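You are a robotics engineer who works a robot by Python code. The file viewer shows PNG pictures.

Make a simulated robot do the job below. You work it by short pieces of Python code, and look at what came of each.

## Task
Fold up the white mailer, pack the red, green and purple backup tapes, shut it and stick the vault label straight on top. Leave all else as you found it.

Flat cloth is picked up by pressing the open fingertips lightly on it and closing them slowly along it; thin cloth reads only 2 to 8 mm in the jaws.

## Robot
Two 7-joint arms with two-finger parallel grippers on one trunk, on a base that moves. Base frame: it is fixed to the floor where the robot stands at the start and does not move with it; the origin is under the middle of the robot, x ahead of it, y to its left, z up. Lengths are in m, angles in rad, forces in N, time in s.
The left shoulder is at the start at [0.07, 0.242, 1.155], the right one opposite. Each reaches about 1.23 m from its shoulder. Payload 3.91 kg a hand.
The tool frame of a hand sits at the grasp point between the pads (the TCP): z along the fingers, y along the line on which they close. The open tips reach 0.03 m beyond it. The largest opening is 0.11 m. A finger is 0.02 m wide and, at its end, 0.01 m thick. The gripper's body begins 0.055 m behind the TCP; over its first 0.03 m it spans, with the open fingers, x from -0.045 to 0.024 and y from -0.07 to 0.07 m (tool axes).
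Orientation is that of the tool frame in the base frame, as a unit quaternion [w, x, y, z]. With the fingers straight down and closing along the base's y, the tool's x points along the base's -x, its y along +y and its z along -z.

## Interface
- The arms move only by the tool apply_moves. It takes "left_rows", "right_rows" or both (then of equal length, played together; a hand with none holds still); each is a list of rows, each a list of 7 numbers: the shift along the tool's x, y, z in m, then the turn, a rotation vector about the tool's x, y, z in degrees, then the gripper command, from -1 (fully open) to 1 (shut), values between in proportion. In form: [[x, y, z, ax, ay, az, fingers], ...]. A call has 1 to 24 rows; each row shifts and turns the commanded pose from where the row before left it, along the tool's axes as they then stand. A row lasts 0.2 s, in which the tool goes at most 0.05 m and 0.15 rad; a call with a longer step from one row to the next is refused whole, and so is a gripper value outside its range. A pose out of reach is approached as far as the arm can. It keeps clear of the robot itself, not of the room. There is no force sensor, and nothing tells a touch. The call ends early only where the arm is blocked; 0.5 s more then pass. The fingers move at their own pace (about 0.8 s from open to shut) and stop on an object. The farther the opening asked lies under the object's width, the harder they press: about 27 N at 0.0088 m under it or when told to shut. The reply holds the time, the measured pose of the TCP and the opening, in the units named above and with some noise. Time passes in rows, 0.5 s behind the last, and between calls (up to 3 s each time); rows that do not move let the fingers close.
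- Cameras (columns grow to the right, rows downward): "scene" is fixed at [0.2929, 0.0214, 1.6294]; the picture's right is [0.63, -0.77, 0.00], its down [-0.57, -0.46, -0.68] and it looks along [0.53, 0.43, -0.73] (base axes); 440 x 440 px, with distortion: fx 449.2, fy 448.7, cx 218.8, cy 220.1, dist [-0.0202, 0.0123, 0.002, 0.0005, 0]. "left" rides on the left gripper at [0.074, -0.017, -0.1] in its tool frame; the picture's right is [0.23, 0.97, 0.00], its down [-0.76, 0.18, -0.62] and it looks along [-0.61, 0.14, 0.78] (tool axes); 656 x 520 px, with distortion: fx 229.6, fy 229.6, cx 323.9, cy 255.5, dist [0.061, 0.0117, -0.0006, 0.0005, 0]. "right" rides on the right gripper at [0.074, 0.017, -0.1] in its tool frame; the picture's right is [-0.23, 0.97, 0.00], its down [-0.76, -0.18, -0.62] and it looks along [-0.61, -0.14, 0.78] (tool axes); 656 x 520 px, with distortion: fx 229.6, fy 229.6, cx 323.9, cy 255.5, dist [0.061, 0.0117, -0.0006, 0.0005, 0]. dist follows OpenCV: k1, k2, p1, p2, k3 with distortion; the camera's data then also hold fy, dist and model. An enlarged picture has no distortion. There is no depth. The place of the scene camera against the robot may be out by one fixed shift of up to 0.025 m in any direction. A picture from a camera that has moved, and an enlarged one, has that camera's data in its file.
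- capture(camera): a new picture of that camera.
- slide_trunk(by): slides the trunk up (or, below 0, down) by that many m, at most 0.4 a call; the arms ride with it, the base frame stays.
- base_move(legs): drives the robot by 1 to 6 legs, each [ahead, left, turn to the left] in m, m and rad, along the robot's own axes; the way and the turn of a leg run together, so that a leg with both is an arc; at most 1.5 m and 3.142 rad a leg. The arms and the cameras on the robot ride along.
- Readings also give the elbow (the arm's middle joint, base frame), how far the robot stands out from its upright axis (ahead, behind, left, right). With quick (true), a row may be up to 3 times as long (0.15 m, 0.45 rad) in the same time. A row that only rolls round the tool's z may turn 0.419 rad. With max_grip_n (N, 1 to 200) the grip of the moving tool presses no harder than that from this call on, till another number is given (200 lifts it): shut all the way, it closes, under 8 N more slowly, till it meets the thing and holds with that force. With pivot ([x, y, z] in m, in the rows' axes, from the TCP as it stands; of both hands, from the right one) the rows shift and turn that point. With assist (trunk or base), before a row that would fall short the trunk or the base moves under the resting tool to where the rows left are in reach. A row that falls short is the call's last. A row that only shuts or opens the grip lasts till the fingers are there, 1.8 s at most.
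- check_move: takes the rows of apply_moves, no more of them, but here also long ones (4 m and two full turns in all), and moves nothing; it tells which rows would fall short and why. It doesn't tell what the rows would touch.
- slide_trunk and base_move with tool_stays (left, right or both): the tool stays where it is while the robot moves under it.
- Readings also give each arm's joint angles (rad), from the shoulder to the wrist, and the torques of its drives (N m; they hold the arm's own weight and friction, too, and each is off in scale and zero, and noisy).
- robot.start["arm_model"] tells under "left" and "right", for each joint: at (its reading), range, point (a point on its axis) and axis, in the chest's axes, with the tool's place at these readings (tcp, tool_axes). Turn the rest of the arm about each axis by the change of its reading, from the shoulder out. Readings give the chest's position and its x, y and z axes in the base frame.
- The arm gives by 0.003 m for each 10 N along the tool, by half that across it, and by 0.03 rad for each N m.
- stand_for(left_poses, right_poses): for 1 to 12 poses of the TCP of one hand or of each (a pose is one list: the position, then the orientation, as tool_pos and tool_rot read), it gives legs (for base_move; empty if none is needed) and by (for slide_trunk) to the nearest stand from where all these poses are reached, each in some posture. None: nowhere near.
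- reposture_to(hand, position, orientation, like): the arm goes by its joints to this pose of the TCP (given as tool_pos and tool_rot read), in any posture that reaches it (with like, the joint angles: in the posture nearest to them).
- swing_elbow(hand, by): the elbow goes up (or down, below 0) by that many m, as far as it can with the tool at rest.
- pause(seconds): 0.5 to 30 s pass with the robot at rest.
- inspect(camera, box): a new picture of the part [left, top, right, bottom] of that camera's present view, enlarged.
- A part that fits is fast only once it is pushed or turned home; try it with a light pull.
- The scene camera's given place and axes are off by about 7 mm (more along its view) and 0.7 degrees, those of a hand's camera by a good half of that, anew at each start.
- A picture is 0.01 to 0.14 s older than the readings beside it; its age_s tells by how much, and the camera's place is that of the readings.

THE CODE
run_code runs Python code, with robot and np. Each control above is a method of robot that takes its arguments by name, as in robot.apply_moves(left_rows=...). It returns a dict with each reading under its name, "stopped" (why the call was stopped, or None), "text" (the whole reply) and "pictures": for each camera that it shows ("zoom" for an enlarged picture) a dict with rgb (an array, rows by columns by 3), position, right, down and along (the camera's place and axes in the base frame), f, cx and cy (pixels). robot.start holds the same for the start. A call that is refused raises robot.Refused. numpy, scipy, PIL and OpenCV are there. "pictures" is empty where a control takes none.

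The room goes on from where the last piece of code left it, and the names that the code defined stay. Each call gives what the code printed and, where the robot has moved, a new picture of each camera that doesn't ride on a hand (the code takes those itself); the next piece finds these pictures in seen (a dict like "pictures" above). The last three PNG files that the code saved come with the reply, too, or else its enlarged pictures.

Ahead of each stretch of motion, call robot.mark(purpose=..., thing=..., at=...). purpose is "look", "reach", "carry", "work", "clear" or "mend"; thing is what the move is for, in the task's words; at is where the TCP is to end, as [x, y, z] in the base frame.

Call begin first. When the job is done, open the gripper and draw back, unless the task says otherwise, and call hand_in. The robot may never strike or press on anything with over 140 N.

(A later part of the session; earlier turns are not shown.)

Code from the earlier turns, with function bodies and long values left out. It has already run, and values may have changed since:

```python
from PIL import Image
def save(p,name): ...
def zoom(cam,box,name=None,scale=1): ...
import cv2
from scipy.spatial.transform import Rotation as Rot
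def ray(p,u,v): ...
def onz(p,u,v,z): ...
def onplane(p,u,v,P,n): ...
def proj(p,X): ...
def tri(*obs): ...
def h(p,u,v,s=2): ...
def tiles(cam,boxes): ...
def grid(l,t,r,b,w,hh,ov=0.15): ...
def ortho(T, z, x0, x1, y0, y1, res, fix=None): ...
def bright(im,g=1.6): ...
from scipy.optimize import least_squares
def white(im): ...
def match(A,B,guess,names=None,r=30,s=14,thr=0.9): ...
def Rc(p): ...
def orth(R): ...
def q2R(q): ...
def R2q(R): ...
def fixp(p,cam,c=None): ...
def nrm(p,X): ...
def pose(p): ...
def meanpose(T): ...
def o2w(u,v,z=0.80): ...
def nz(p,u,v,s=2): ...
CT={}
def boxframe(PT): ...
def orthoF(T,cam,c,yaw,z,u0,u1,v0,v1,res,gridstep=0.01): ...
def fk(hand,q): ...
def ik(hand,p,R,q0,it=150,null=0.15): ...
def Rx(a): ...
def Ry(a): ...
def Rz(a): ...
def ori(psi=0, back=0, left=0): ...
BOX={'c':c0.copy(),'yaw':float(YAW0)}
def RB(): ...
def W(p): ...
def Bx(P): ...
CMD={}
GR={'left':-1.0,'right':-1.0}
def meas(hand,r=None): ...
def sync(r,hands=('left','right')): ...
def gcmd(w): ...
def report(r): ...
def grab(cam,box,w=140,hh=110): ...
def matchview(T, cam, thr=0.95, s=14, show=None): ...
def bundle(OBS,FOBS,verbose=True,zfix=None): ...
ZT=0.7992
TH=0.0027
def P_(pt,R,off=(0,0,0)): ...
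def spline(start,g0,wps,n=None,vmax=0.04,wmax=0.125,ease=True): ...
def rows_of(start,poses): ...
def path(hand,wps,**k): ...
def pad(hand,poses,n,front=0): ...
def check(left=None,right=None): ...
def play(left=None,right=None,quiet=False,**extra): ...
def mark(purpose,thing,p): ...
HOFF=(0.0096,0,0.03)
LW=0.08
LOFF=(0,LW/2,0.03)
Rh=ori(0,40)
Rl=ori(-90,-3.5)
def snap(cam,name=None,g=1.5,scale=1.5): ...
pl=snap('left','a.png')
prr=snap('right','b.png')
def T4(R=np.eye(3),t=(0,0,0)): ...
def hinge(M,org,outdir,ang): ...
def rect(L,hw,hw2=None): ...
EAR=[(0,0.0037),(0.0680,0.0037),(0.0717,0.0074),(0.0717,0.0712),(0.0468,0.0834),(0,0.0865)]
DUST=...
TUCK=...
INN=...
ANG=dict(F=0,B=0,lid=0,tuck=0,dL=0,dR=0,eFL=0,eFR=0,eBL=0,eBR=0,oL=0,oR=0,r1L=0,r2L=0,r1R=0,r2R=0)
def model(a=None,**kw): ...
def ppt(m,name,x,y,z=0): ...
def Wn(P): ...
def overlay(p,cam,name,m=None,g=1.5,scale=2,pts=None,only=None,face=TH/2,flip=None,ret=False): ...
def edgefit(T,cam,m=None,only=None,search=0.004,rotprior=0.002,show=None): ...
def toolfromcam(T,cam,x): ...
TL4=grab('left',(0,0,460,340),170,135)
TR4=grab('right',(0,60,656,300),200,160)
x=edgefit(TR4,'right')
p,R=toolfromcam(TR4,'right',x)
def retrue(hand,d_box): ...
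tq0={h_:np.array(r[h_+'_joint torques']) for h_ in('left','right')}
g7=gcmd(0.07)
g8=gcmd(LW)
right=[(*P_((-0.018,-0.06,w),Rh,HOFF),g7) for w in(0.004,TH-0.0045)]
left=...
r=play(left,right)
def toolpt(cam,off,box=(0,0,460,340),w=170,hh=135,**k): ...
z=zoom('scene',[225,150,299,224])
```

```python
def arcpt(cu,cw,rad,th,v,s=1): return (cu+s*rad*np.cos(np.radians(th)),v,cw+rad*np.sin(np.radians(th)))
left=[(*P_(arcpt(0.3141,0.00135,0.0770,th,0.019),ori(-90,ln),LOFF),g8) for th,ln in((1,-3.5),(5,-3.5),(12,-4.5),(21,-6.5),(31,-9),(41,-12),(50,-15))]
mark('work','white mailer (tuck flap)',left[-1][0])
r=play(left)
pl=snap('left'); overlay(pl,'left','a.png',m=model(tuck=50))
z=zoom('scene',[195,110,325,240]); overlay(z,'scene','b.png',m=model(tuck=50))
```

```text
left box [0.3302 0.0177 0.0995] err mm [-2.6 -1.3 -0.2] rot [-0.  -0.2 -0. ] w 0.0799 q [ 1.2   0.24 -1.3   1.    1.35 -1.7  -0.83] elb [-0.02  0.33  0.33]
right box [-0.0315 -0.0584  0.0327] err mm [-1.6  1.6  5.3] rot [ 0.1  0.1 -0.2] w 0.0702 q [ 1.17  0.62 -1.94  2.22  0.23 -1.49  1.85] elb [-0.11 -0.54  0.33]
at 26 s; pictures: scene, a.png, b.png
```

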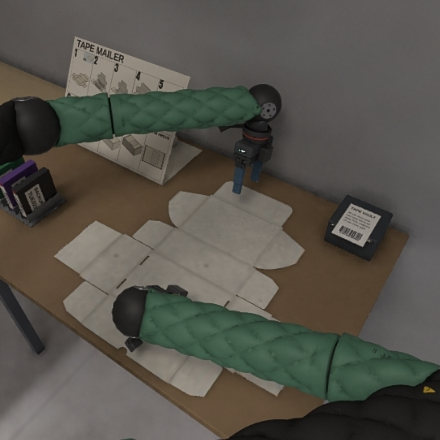

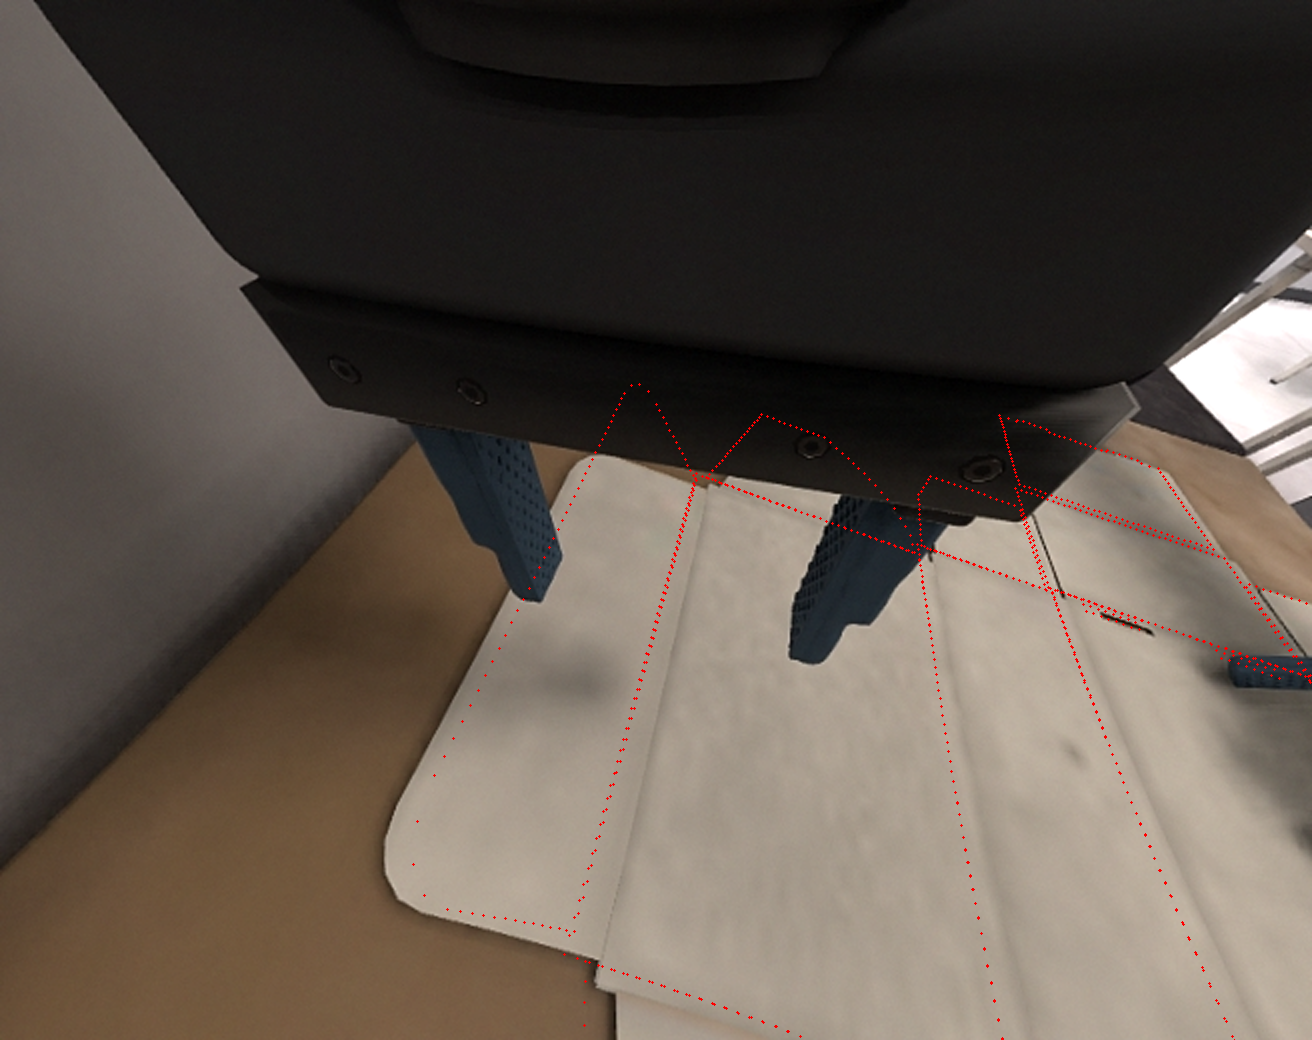

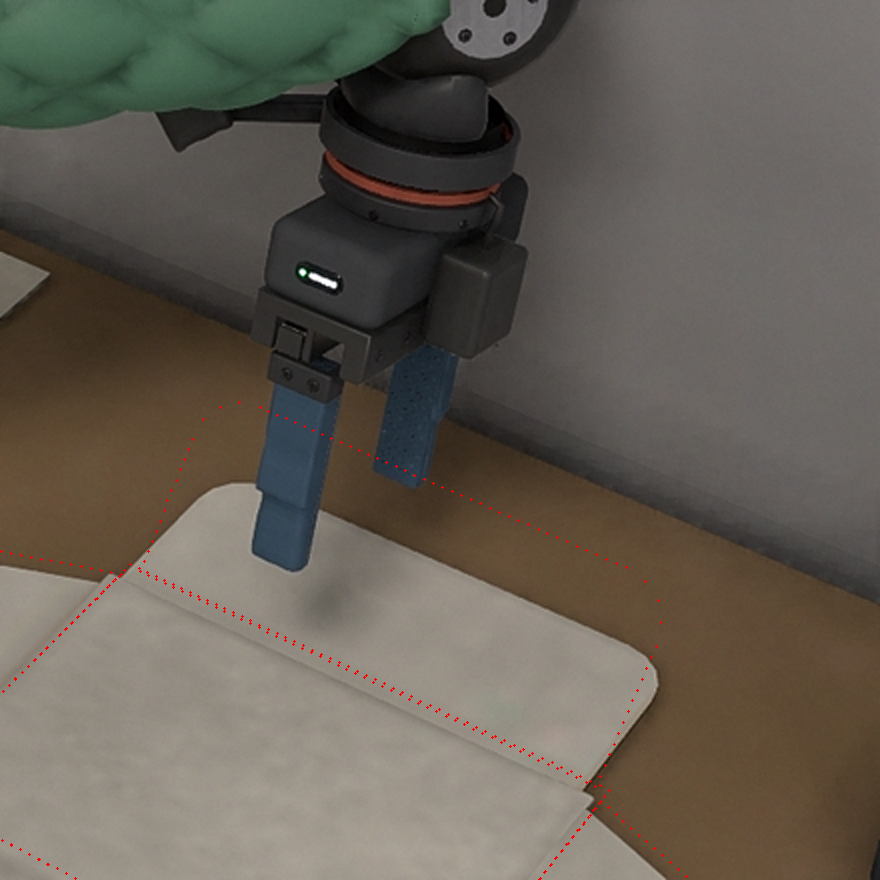

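```python
def samples(m,only=None,step=0.004):
    S=[]
    for k,(M,poly) in m.items():
        if only is not None and k not in only: continue
        A=np.array(poly); area=np.sum(A[:,0]*np.roll(A[:,1],-1)-A[:,1]*np.roll(A[:,0],-1)); sg=np.sign(area)*(-1 if k[0]=='s' else 1)
        for a_,b in zip(A,np.roll(A,-1,0)):
            L=np.linalg.norm(b-a_); t=(b-a_)/L; nn=sg*np.array([t[1],-t[0]])
            for s_ in np.arange(0.002,L-0.0015,step): S.append((k,a_+t*s_,t,nn))
    return S
def boxfit(views,free=(),a0=None,only=None,search=(0.014,0.005,0.002,0.001),pose=True,apply=True,camfree=True,lift=False):
    "views: list of (cam, tiles). Fits the blank's place and the angles in free to white/dark edges."
    a0=dict(ANG if a0 is None else a0); S=samples(model(a0),only); nf=len(free)
    keys=sorted(set(s[0] for s in S)); ki=np.array([keys.index(s[0]) for s in S]); xy=np.array([s[1] for s in S]); tt=np.array([s[2] for s in S]); nn=np.array([s[3] for s in S])
    V=[(cam,[fixp(p,cam) for p in T]) for cam,T in views]
    BL=[[cv2.GaussianBlur(np.asarray(q['rgb']).astype(np.float32),(0,0),0.8) for q in Q] for _,Q in V]
    c,yaw=BOX['c'].copy(),BOX['yaw']
    def geo(x,C):
        m=model(a0,**{k:x[3+i] for i,k in enumerate(free)}); G=T4(Rz(np.degrees(yaw+x[2])),np.r_[c+x[:2],ZT]); Ms=np.array([G@m[k][0] for k in keys])[ki]
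        X=Ms[:,:3,3]+Ms[:,:3,0]*xy[:,:1]+Ms[:,:3,1]*xy[:,1:]; Z=Ms[:,:3,2]; X=X+Z*np.sign(((C-X)*Z).sum(1))[:,None]*TH/2
        return X,Ms[:,:3,0]*tt[:,:1]+Ms[:,:3,1]*tt[:,1:],Ms[:,:3,0]*nn[:,:1]+Ms[:,:3,1]*nn[:,1:]
    x=np.r_[0,0,0,[a0[k] for k in free],np.zeros(3*len(V))].astype(float)
    for sr in search:
        obs=[]
        for vi,(cam,Q) in enumerate(V):
            sh=x[3+nf+3*vi:6+nf+3*vi]; C=Q[0]['position']+sh; X,Tn,N=geo(x,C); X=X-sh
            vd=X-Q[0]['position']; vd/=np.linalg.norm(vd,axis=1)[:,None]; Np=np.cross(Tn,vd); Np/=np.linalg.norm(Np,axis=1)[:,None]; dn=(Np*N).sum(1); Np*=np.sign(dn)[:,None]
            ts=np.arange(-sr-0.0008,sr+0.00081,0.00015); done=np.abs(dn)<0.15; I=[];D=[]
            for q,bl in zip(Q,BL[vi]):
                hh,ww=bl.shape[:2]; uv=proj(q,X); ok=((X-q['position'])@q['along']>0.02)&(uv[:,0]>8)&(uv[:,0]<ww-8)&(uv[:,1]>8)&(uv[:,1]<hh-8)&~done
                for i in np.where(ok)[0]:
                    pu=proj(q,X[i]+ts[:,None]*Np[i]).astype(np.float32)
                    if pu.min()<0 or pu[:,0].max()>ww-1 or pu[:,1].max()>hh-1: continue
                    col=cv2.remap(bl,pu[None,:,0],pu[None,:,1],cv2.INTER_LINEAR)[0]; pr=col[:,2]
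                    gq=(pr[:-10]-pr[10:])/(pr[:-10]+1); good=(col[10:,2]<0.9*col[10:,0]+2)&(col[10:,1]<col[10:,0]+3)&(col[:-10,2]>0.72*col[:-10,0])&(col[:-10,2]<1.08*col[:-10,0])&(pr[:-10]>45)
                    gq=gq*good; j=int(np.argmax(gq))
                    if gq[j]<0.33: continue
                    seg=pr[j:j+11]; mid=(seg[0]+seg[-1])/2; kk=np.where(seg<mid)[0][0]; t_=ts[j+kk-1]+0.00015*(seg[kk-1]-mid)/(seg[kk-1]-seg[kk])
                    d=X[i]+t_*Np[i]-q['position']; done[i]=True; I.append(i);D.append(d/np.linalg.norm(d))
            obs.append((np.array(I,int),np.array(D).reshape(-1,3)))
        def res(x):
            r=[]
            for vi,(cam,Q) in enumerate(V):
                sh=x[3+nf+3*vi:6+nf+3*vi]; C=Q[0]['position']+sh; X,Tn,N=geo(x,C); I,D=obs[vi]; n=np.cross(Tn[I],D); n/=np.linalg.norm(n,axis=1)[:,None]
                r.append(((X[I]-C)*n).sum(1)/max(0.0004,sr/6)); r.append(sh/(0.0003 if (cam!='scene' and camfree) else 1e-6))
            r.append(x[:3]/(np.array([.05,.05,.2]) if pose else 1e-6)); r.append((x[3:3+nf]-[a0[k] for k in free])/40 if nf else [])
            return np.concatenate(r)
        s=least_squares(res,x,loss='cauchy',x_scale='jac'); x=s.x
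    cnt={k:int(sum((ki[o[0]]==i).sum() for o in obs)) for i,k in enumerate(keys)}
    print('shift mm',np.round(1000*RB()[:2,:2].T@x[:2],1),'yaw',round(np.degrees(x[2]),2),{k:round(x[3+i],1) for i,k in enumerate(free)},'cams',np.round(1000*x[3+nf:],1),'med',round(np.median(np.abs(s.fun))*0.4,2),{k:v for k,v in cnt.items() if v})
    if apply:
        BOX.update(c=c+x[:2],yaw=yaw+x[2]); ANG.update(a0); ANG.update({k:float(x[3+i]) for i,k in enumerate(free)})
    return x
BOX0=dict(BOX)
def sgrab(box=(40,150,330,420)): return grab('scene',box,100,100)
T=sgrab(); boxfit([('scene',T)],free=('tuck','lid','B'))
z=zoom('scene',[45,140,325,420]); overlay(z,'scene','a.png')
z=zoom('scene',[235,170,309,244]); overlay(z,'scene','b.png',only=[])
prr=snap('right'); overlay(prr,'right','c.png')
print(r['left_joint torques'],r['right_joint torques'])
```

```text
shift mm [-8.8 -0.1] yaw 0.62 {'tuck': np.float64(-0.8), 'lid': np.float64(-0.3), 'B': np.float64(0.5)} cams [ 0.  0. -0.] med 0.22 {'B': 6, 'F': 56, 'base': 2, 'dL': 57, 'dR': 57, 'eBL': 52, 'eBR': 52, 'eFL': 52, 'eFR': 36, 'iL': 76, 'iR': 30, 'lid': 6, 'oL': 45, 'oR': 29, 'rL': 2, 'rR': 2, 'sL-1': 18, 'sL1': 18, 'sR1': 11, 'tuck': 77}
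[60.65, 1.79, 10.58, 7.17, 0.59, -0.89, -0.32] [34.31, 3.32, 9.62, 0.27, 0.42, 0.2, 0.26]
at 26 s; pictures: a.png, b.png, c.png
```

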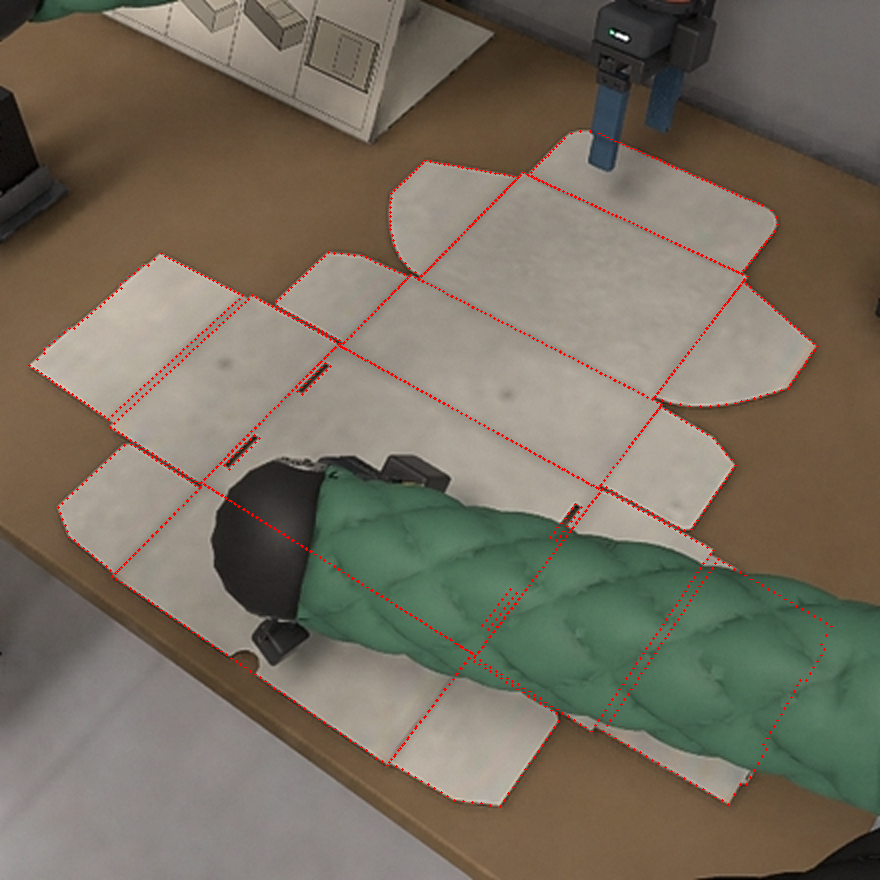

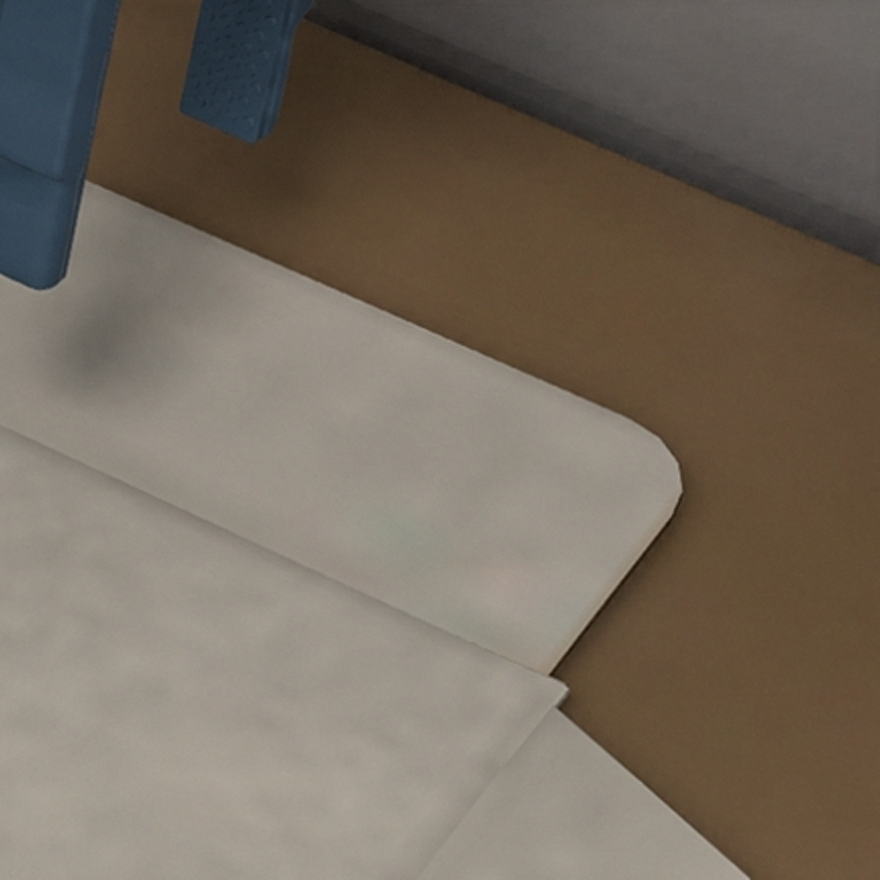

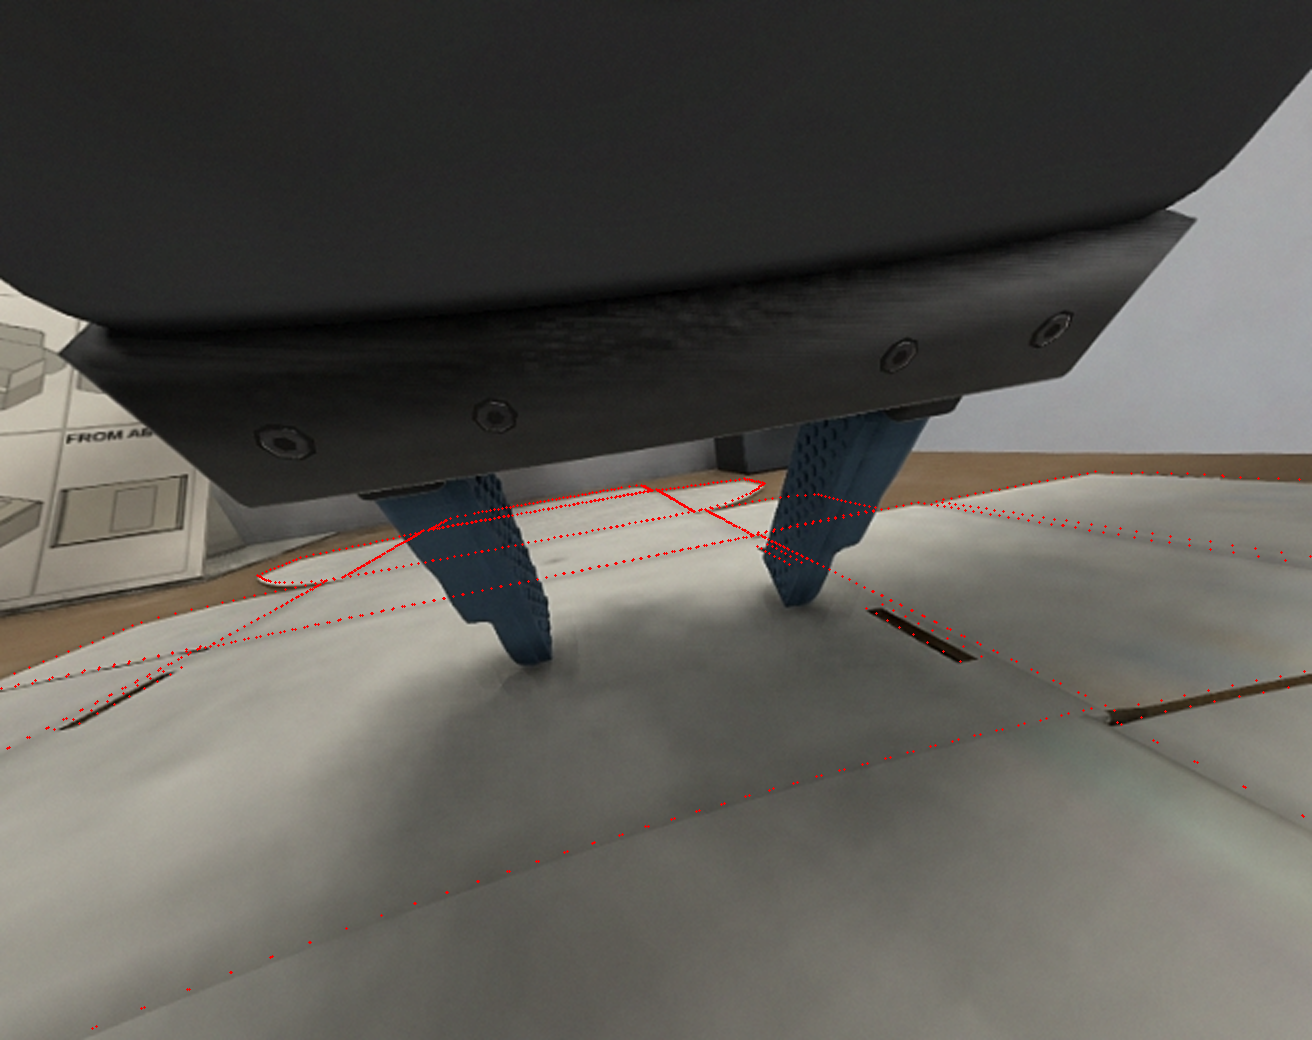

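```python
ANG.update(tuck=0,lid=0,B=0)
retrue('left',(-0.0015,-0.001,0))
TIP=0.031
def hold(hand,g=None,n=1): return [(CMD[hand][0],CMD[hand][1],GR[hand] if g is None else g)]*n
def setg(poses,g,start=0): return [(p,R,g if i>=start else g0) for i,(p,R,g0) in enumerate(poses)]
R3=ori(-90,-3); O11=(0,0.055,TIP)
left=setg(path('left',[(*P_((0.399,0.02,0.015),ori(-90,-5),O11),-1),(*P_((0.399,0.02,-0.002),R3,O11),-1)],vmax=0.02),-1)
print(len(left))
mark('mend','white mailer (tuck flap)',left[-1][0])
left=left+[(left[-1][0],left[-1][1],-1),(left[-1][0],left[-1][1],gcmd(0.084))]
r=play(left,max_grip_n=10); print(r['left_joint torques'])
wd=r['left_width']
toolpt('left',(0,wd/2,TIP))
z=zoom('left',[350,190,460,300]); overlay(z,'left','a.png',only=[])
z=zoom('scene',[220,155,294,229]); overlay(z,'scene','b.png')
```

```text
5
left box [0.3484 0.0246 0.0321] err mm [2.7 4.6 0.3] rot [ 0.3 -1.1  0.3] w 0.0868 q [ 1.14  0.28 -1.35  1.08  1.18 -1.48 -0.77] elb [-0.02  0.35  0.3 ]
right box [-0.0237 -0.0568  0.0332] err mm [-1.9  2.9  5.8] rot [ 0.   0.1 -0.2] w 0.0703 q [ 1.17  0.62 -1.94  2.22  0.23 -1.49  1.86] elb [-0.11 -0.54  0.33]
[48.9, -3.57, 7.37, 11.86, 3.28, -2.66, -0.48]
left n 51 cam shift mm [ 1.42 -2.77 -2.64] sd [0.67 0.3  0.63] rot mrad [ 1.1 14.6  0.8] med res 0.1
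left point [ 0.3887  0.0222 -0.0039] cmd [ 0.3874  0.02   -0.0014]
at 32 s; pictures: scene, a.png, b.png
```

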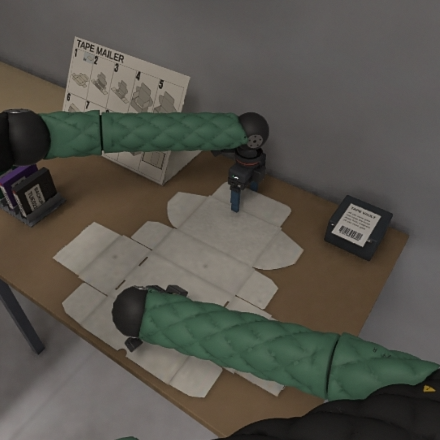

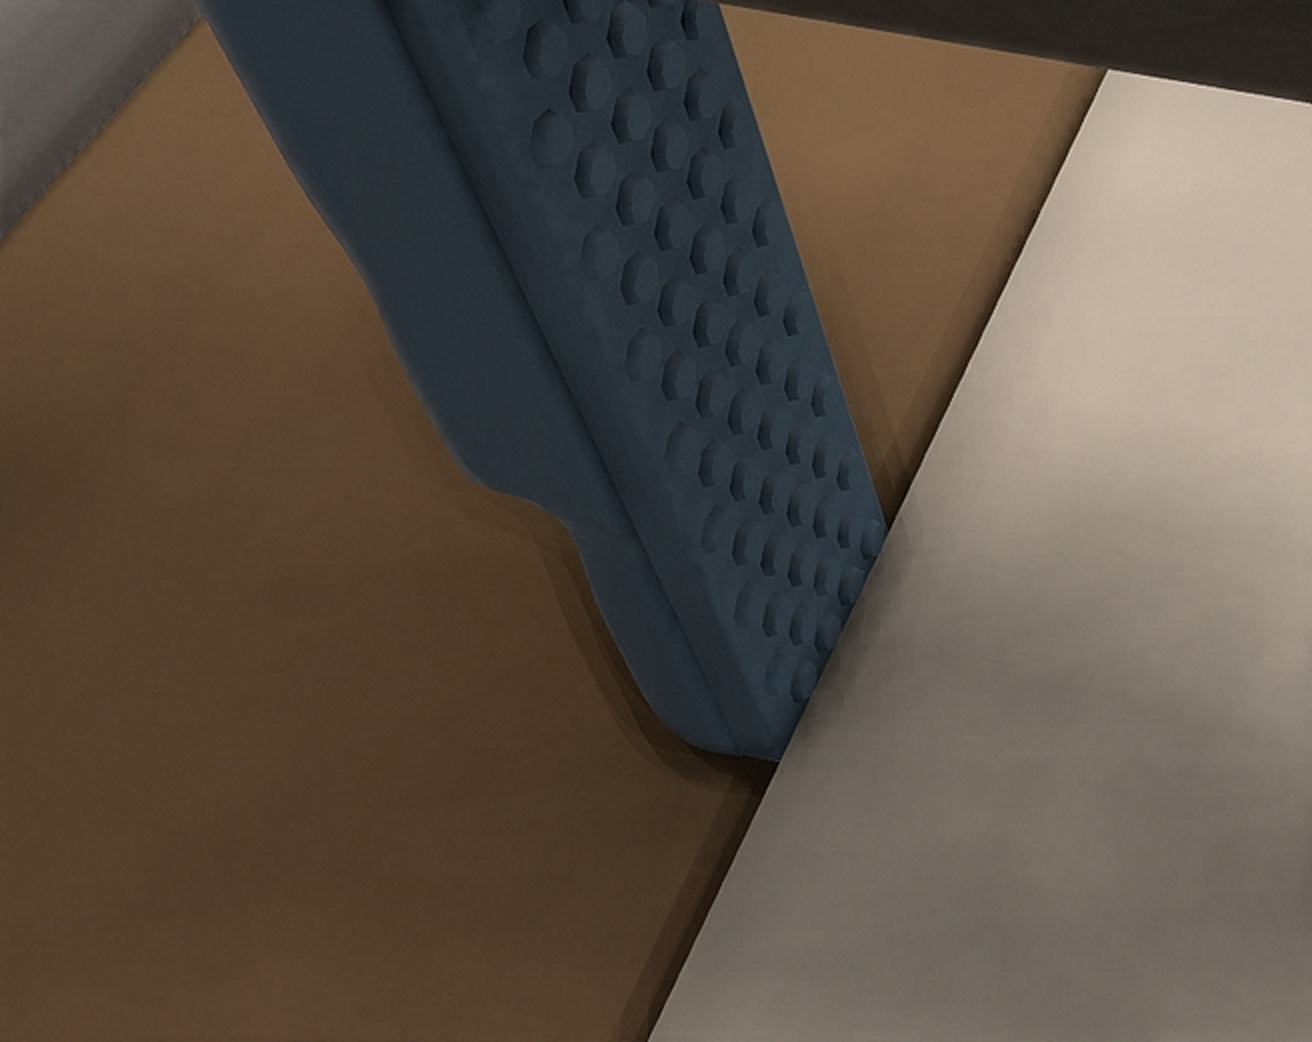

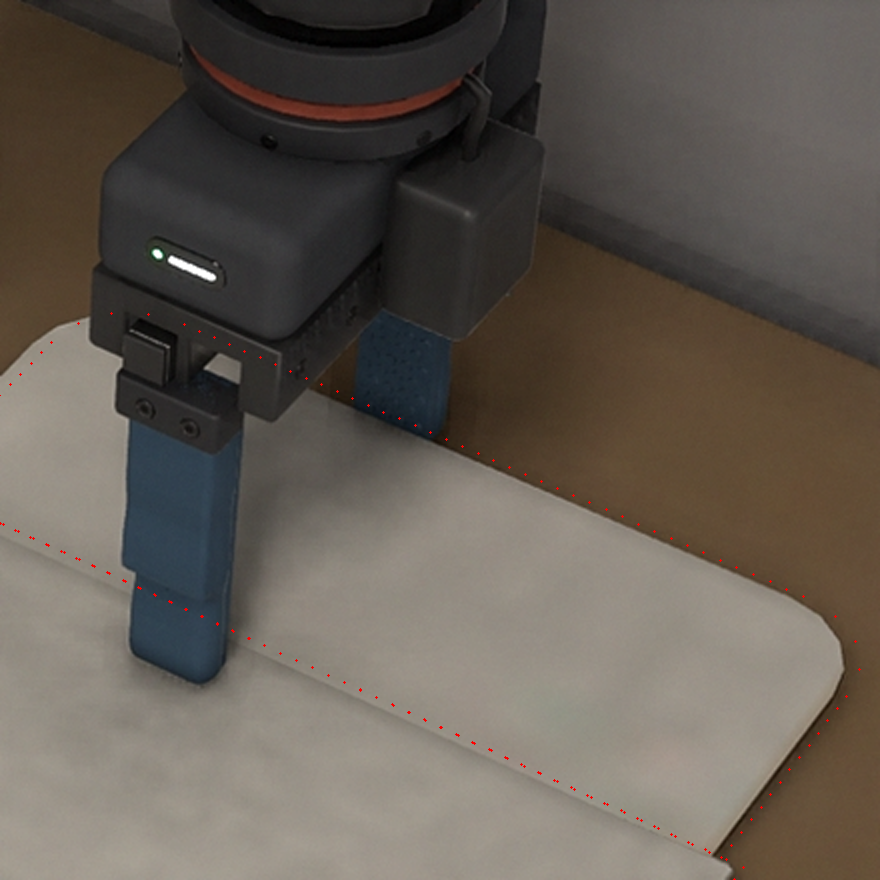

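```python
T=sgrab(); boxfit([('scene',T)],search=(0.005,0.002,0.001))
report(r)
p,R=toolpt('left',(0,wd/2,TIP)); print('inner',Bx(p+R@np.array((0,-wd/2,TIP))),'lean',np.degrees(np.arcsin((RB().T@R)[0,2])))
p,R=meas('left'); print('by reading',Bx(p+R@np.array((0,wd/2,TIP))),Bx(p+R@np.array((0,-wd/2,TIP))),np.degrees(np.arcsin((RB().T@R)[0,2])))
print('cmd',Bx(CMD['left'][0]))
def wrench(hand,r,tq_free):
    q=np.array(r[hand+'_joint angles']); x,Rt,P,A=fk(hand,q); x=x+Rt[:,2]*0.03; J=np.cross(A,x-P); d=np.array(r[hand+'_joint torques'])-tq_free
    sg=np.array([3,3,3,2.5,.3,.3,.3]); F=np.linalg.lstsq(J/sg[:,None],-d/sg,rcond=None)[0]; return np.round(F,1)
print('force on left',wrench('left',r,tq0['left']),'on right',wrench('right',r,tq0['right']))
```

```text
shift mm [-2.7 -0.1] yaw 0.48 {} cams [ 0.  0. -0.] med 0.26 {'B': 6, 'F': 55, 'base': 2, 'dL': 57, 'dR': 57, 'eBL': 52, 'eBR': 52, 'eFL': 52, 'eFR': 39, 'iL': 74, 'iR': 30, 'lid': 6, 'oL': 45, 'oR': 31, 'rL': 2, 'rR': 2, 'sL-1': 18, 'sL1': 18, 'sR1': 9, 'tuck': 65}
left box [0.3513 0.0217 0.0321] err mm [2.8 4.6 0.3] rot [ 0.3 -1.1  0.3] w 0.0868 q [ 1.14  0.28 -1.35  1.08  1.18 -1.48 -0.77] elb [-0.02  0.35  0.3 ]
right box [-0.0215 -0.0565  0.0332] err mm [-1.9  2.9  5.8] rot [ 0.   0.1 -0.2] w 0.0703 q [ 1.17  0.62 -1.94  2.22  0.23 -1.49  1.86] elb [-0.11 -0.53  0.33]
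left n 96 cam shift mm [ 1.13 -0.2   2.39] sd [0.32 0.27 0.36] rot mrad [ 0.4 -0.8 -0.2] med res 0.04
left point [0.3933 0.0214 0.002 ] cmd [ 0.3903  0.0168 -0.0014]
inner [0.3066 0.0216 0.0047] lean -1.7857915501385278
by reading [ 0.3936  0.0218 -0.0003] [0.3069 0.022  0.0026] -1.9336318122541376
cmd [0.3485 0.0171 0.0318]
force on left [15.6  3.1  2.6] on right [-9.3 -2.7 14.8]
at 32 s; pictures: 270_zoom.png, 271_zoom.png, 272_zoom.png
```

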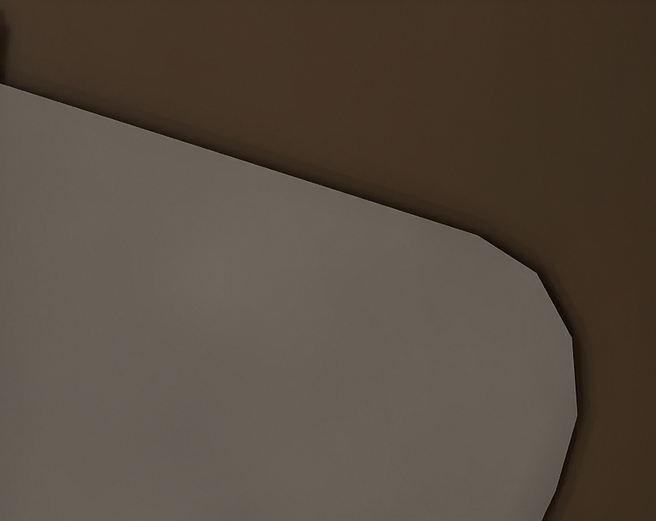

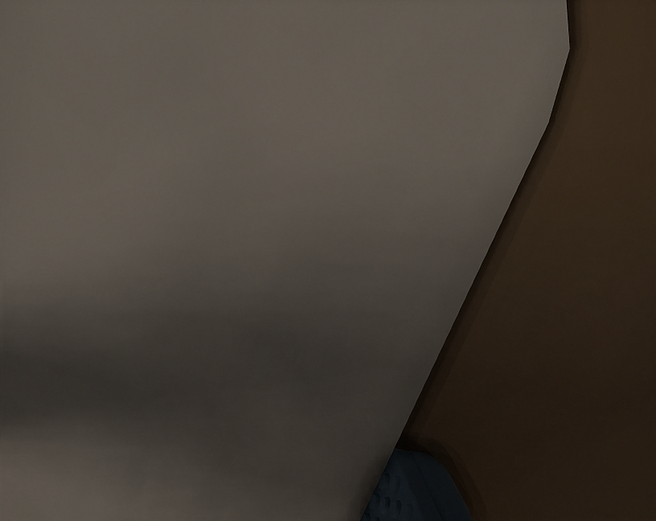

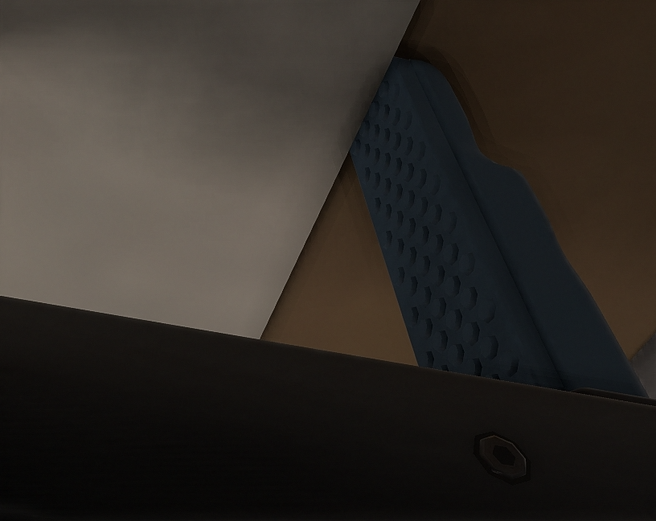

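```python
def roll2d(hc,L,d,th,wI):
    "2-D (out, up): pose of a hand whose inner fingertip stays d behind the crease while the outer pad is at the flap's edge"
    E=np.array([hc+L*np.cos(np.radians(th)),TH/2+L*np.sin(np.radians(th))]); I=np.array([hc-d-0.008,wI]); v=E-I
    dz=0.0012; span=np.sqrt(v@v-dz*dz); phi=np.arctan2(v[1],v[0])-np.arctan2(dz,span); w=span-0.008
    ey=np.array([np.cos(phi),np.sin(phi)]); ez=np.array([np.sin(phi),-np.cos(phi)])
    return E-ey*w/2-ez*(TIP-dz),np.degrees(phi),w,ey
left=[]
for th in(1.5,5,11,19,28,37,46,54,60):
    c,phi,w,ey=roll2d(0.3141,0.0796,0.0080,th,TH-0.0008); c=c-ey*0.0022
    left.append((W((c[0],0.019,c[1])),RB()@ori(-90,phi-0.7),gcmd(0.074))); print(th,c,round(phi,1),round(w,4))
check(left)
mark('work','white mailer (tuck flap)',left[-1][0])
r=play(left,max_grip_n=6)
print('force on left',wrench('left',r,tq0['left']))
pl=snap('left'); overlay(pl,'left','a.png',m=model(tuck=60))
z=zoom('scene',[185,130,315,260]); overlay(z,'scene','b.png',m=model(tuck=60))
```

```text
1.5 [0.3476 0.0331] 0.2 0.0876
5 [0.3459 0.0355] 3.1 0.0875
11 [0.3427 0.0396] 8.1 0.0873
19 [0.3377 0.0444] 14.8 0.0867
28 [0.3313 0.0491] 22.4 0.0858
37 [0.3242 0.0528] 30.0 0.0846
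46 [0.3166 0.0554] 37.7 0.0831
54 [0.3094 0.0567] 44.7 0.0815
60 [0.3039 0.057 ] 50.0 0.0803
every row is in reach
left box [0.3032 0.0201 0.059 ] err mm [-0.7  1.1  2. ] rot [-0.2 -0.6 -0.4] w 0.0729 q [ 1.04  0.49 -1.48  1.62  0.23 -1.17 -0.16] elb [-0.07  0.46  0.27]
right box [-0.0196 -0.0572  0.0334] err mm [0.  2.2 6. ] rot [ 0.  -0.2 -0.2] w 0.0702 q [ 1.17  0.62 -1.94  2.22  0.23 -1.49  1.85] elb [-0.11 -0.53  0.33]
force on left [-2.9  0.7  5.6]
at 34 s; pictures: scene, a.png, b.png
```

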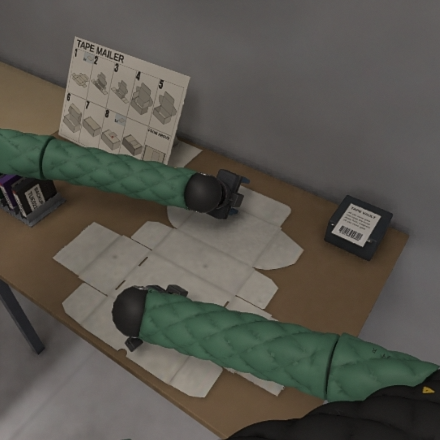

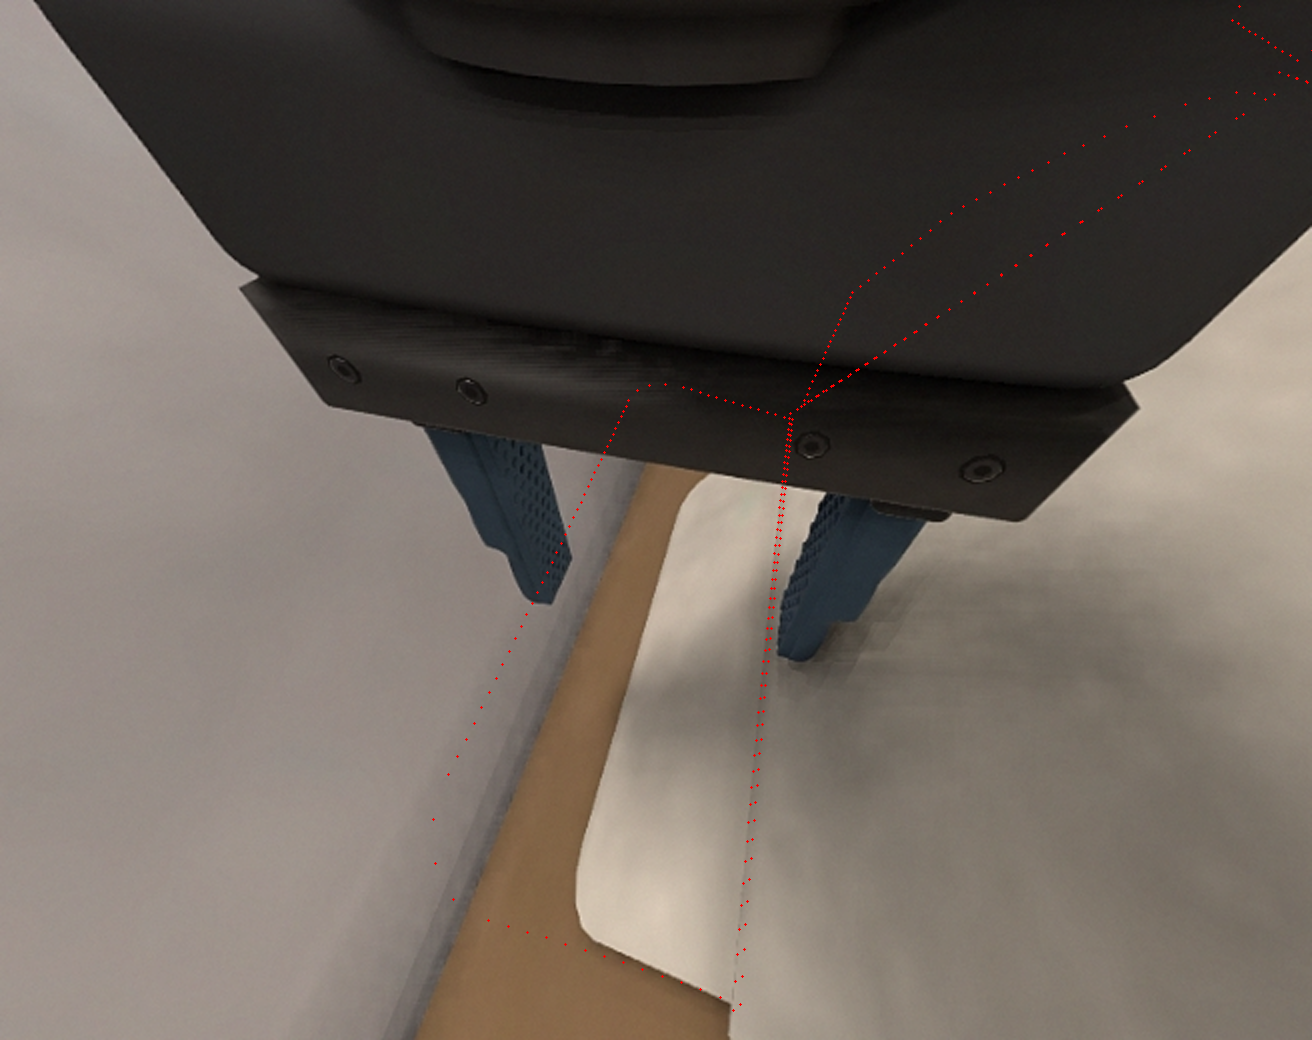

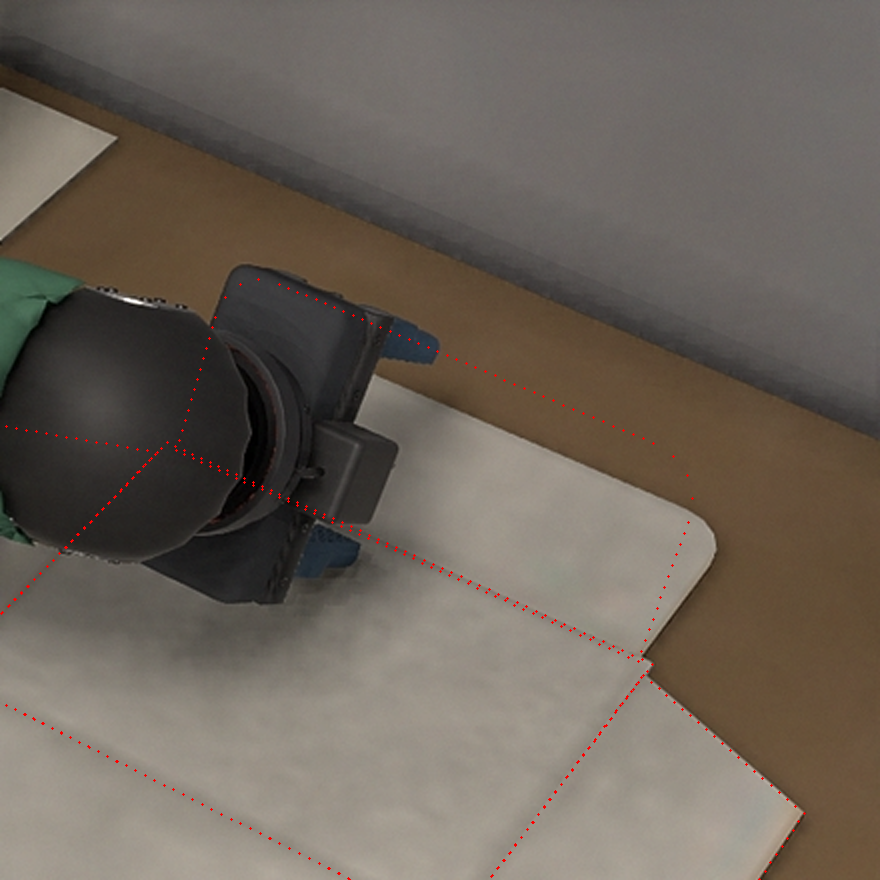

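```python
T=sgrab(); TL5=grab('left',(200,0,460,300),170,135)
boxfit([('scene',T),('left',TL5)],free=('tuck',),search=(0.008,0.003,0.001))
z=zoom('left',[270,0,430,130]); overlay(z,'left','a.png',m=model(tuck=0))
z=zoom('left',[230,150,340,260]); overlay(z,'left','b.png',m=model(tuck=0),g=2.5)
z=zoom('scene',[240,180,314,254]); overlay(z,'scene','c.png',m=model(tuck=0))
```

```text
shift mm [ 0.  -0.1] yaw 0.08 {'tuck': np.float64(0.3)} cams [ 0.   0.  -0.  -0.2 -0.3  0.2] med 0.21 {'B': 6, 'F': 55, 'base': 2, 'dL': 21, 'dR': 57, 'eBL': 52, 'eBR': 52, 'eFL': 52, 'eFR': 37, 'iL': 76, 'iR': 30, 'lid': 5, 'oL': 45, 'oR': 30, 'rL': 2, 'rR': 2, 'sL-1': 18, 'sL1': 18, 'sR1': 9, 'tuck': 129}
at 34 s; pictures: a.png, b.png, c.png
```

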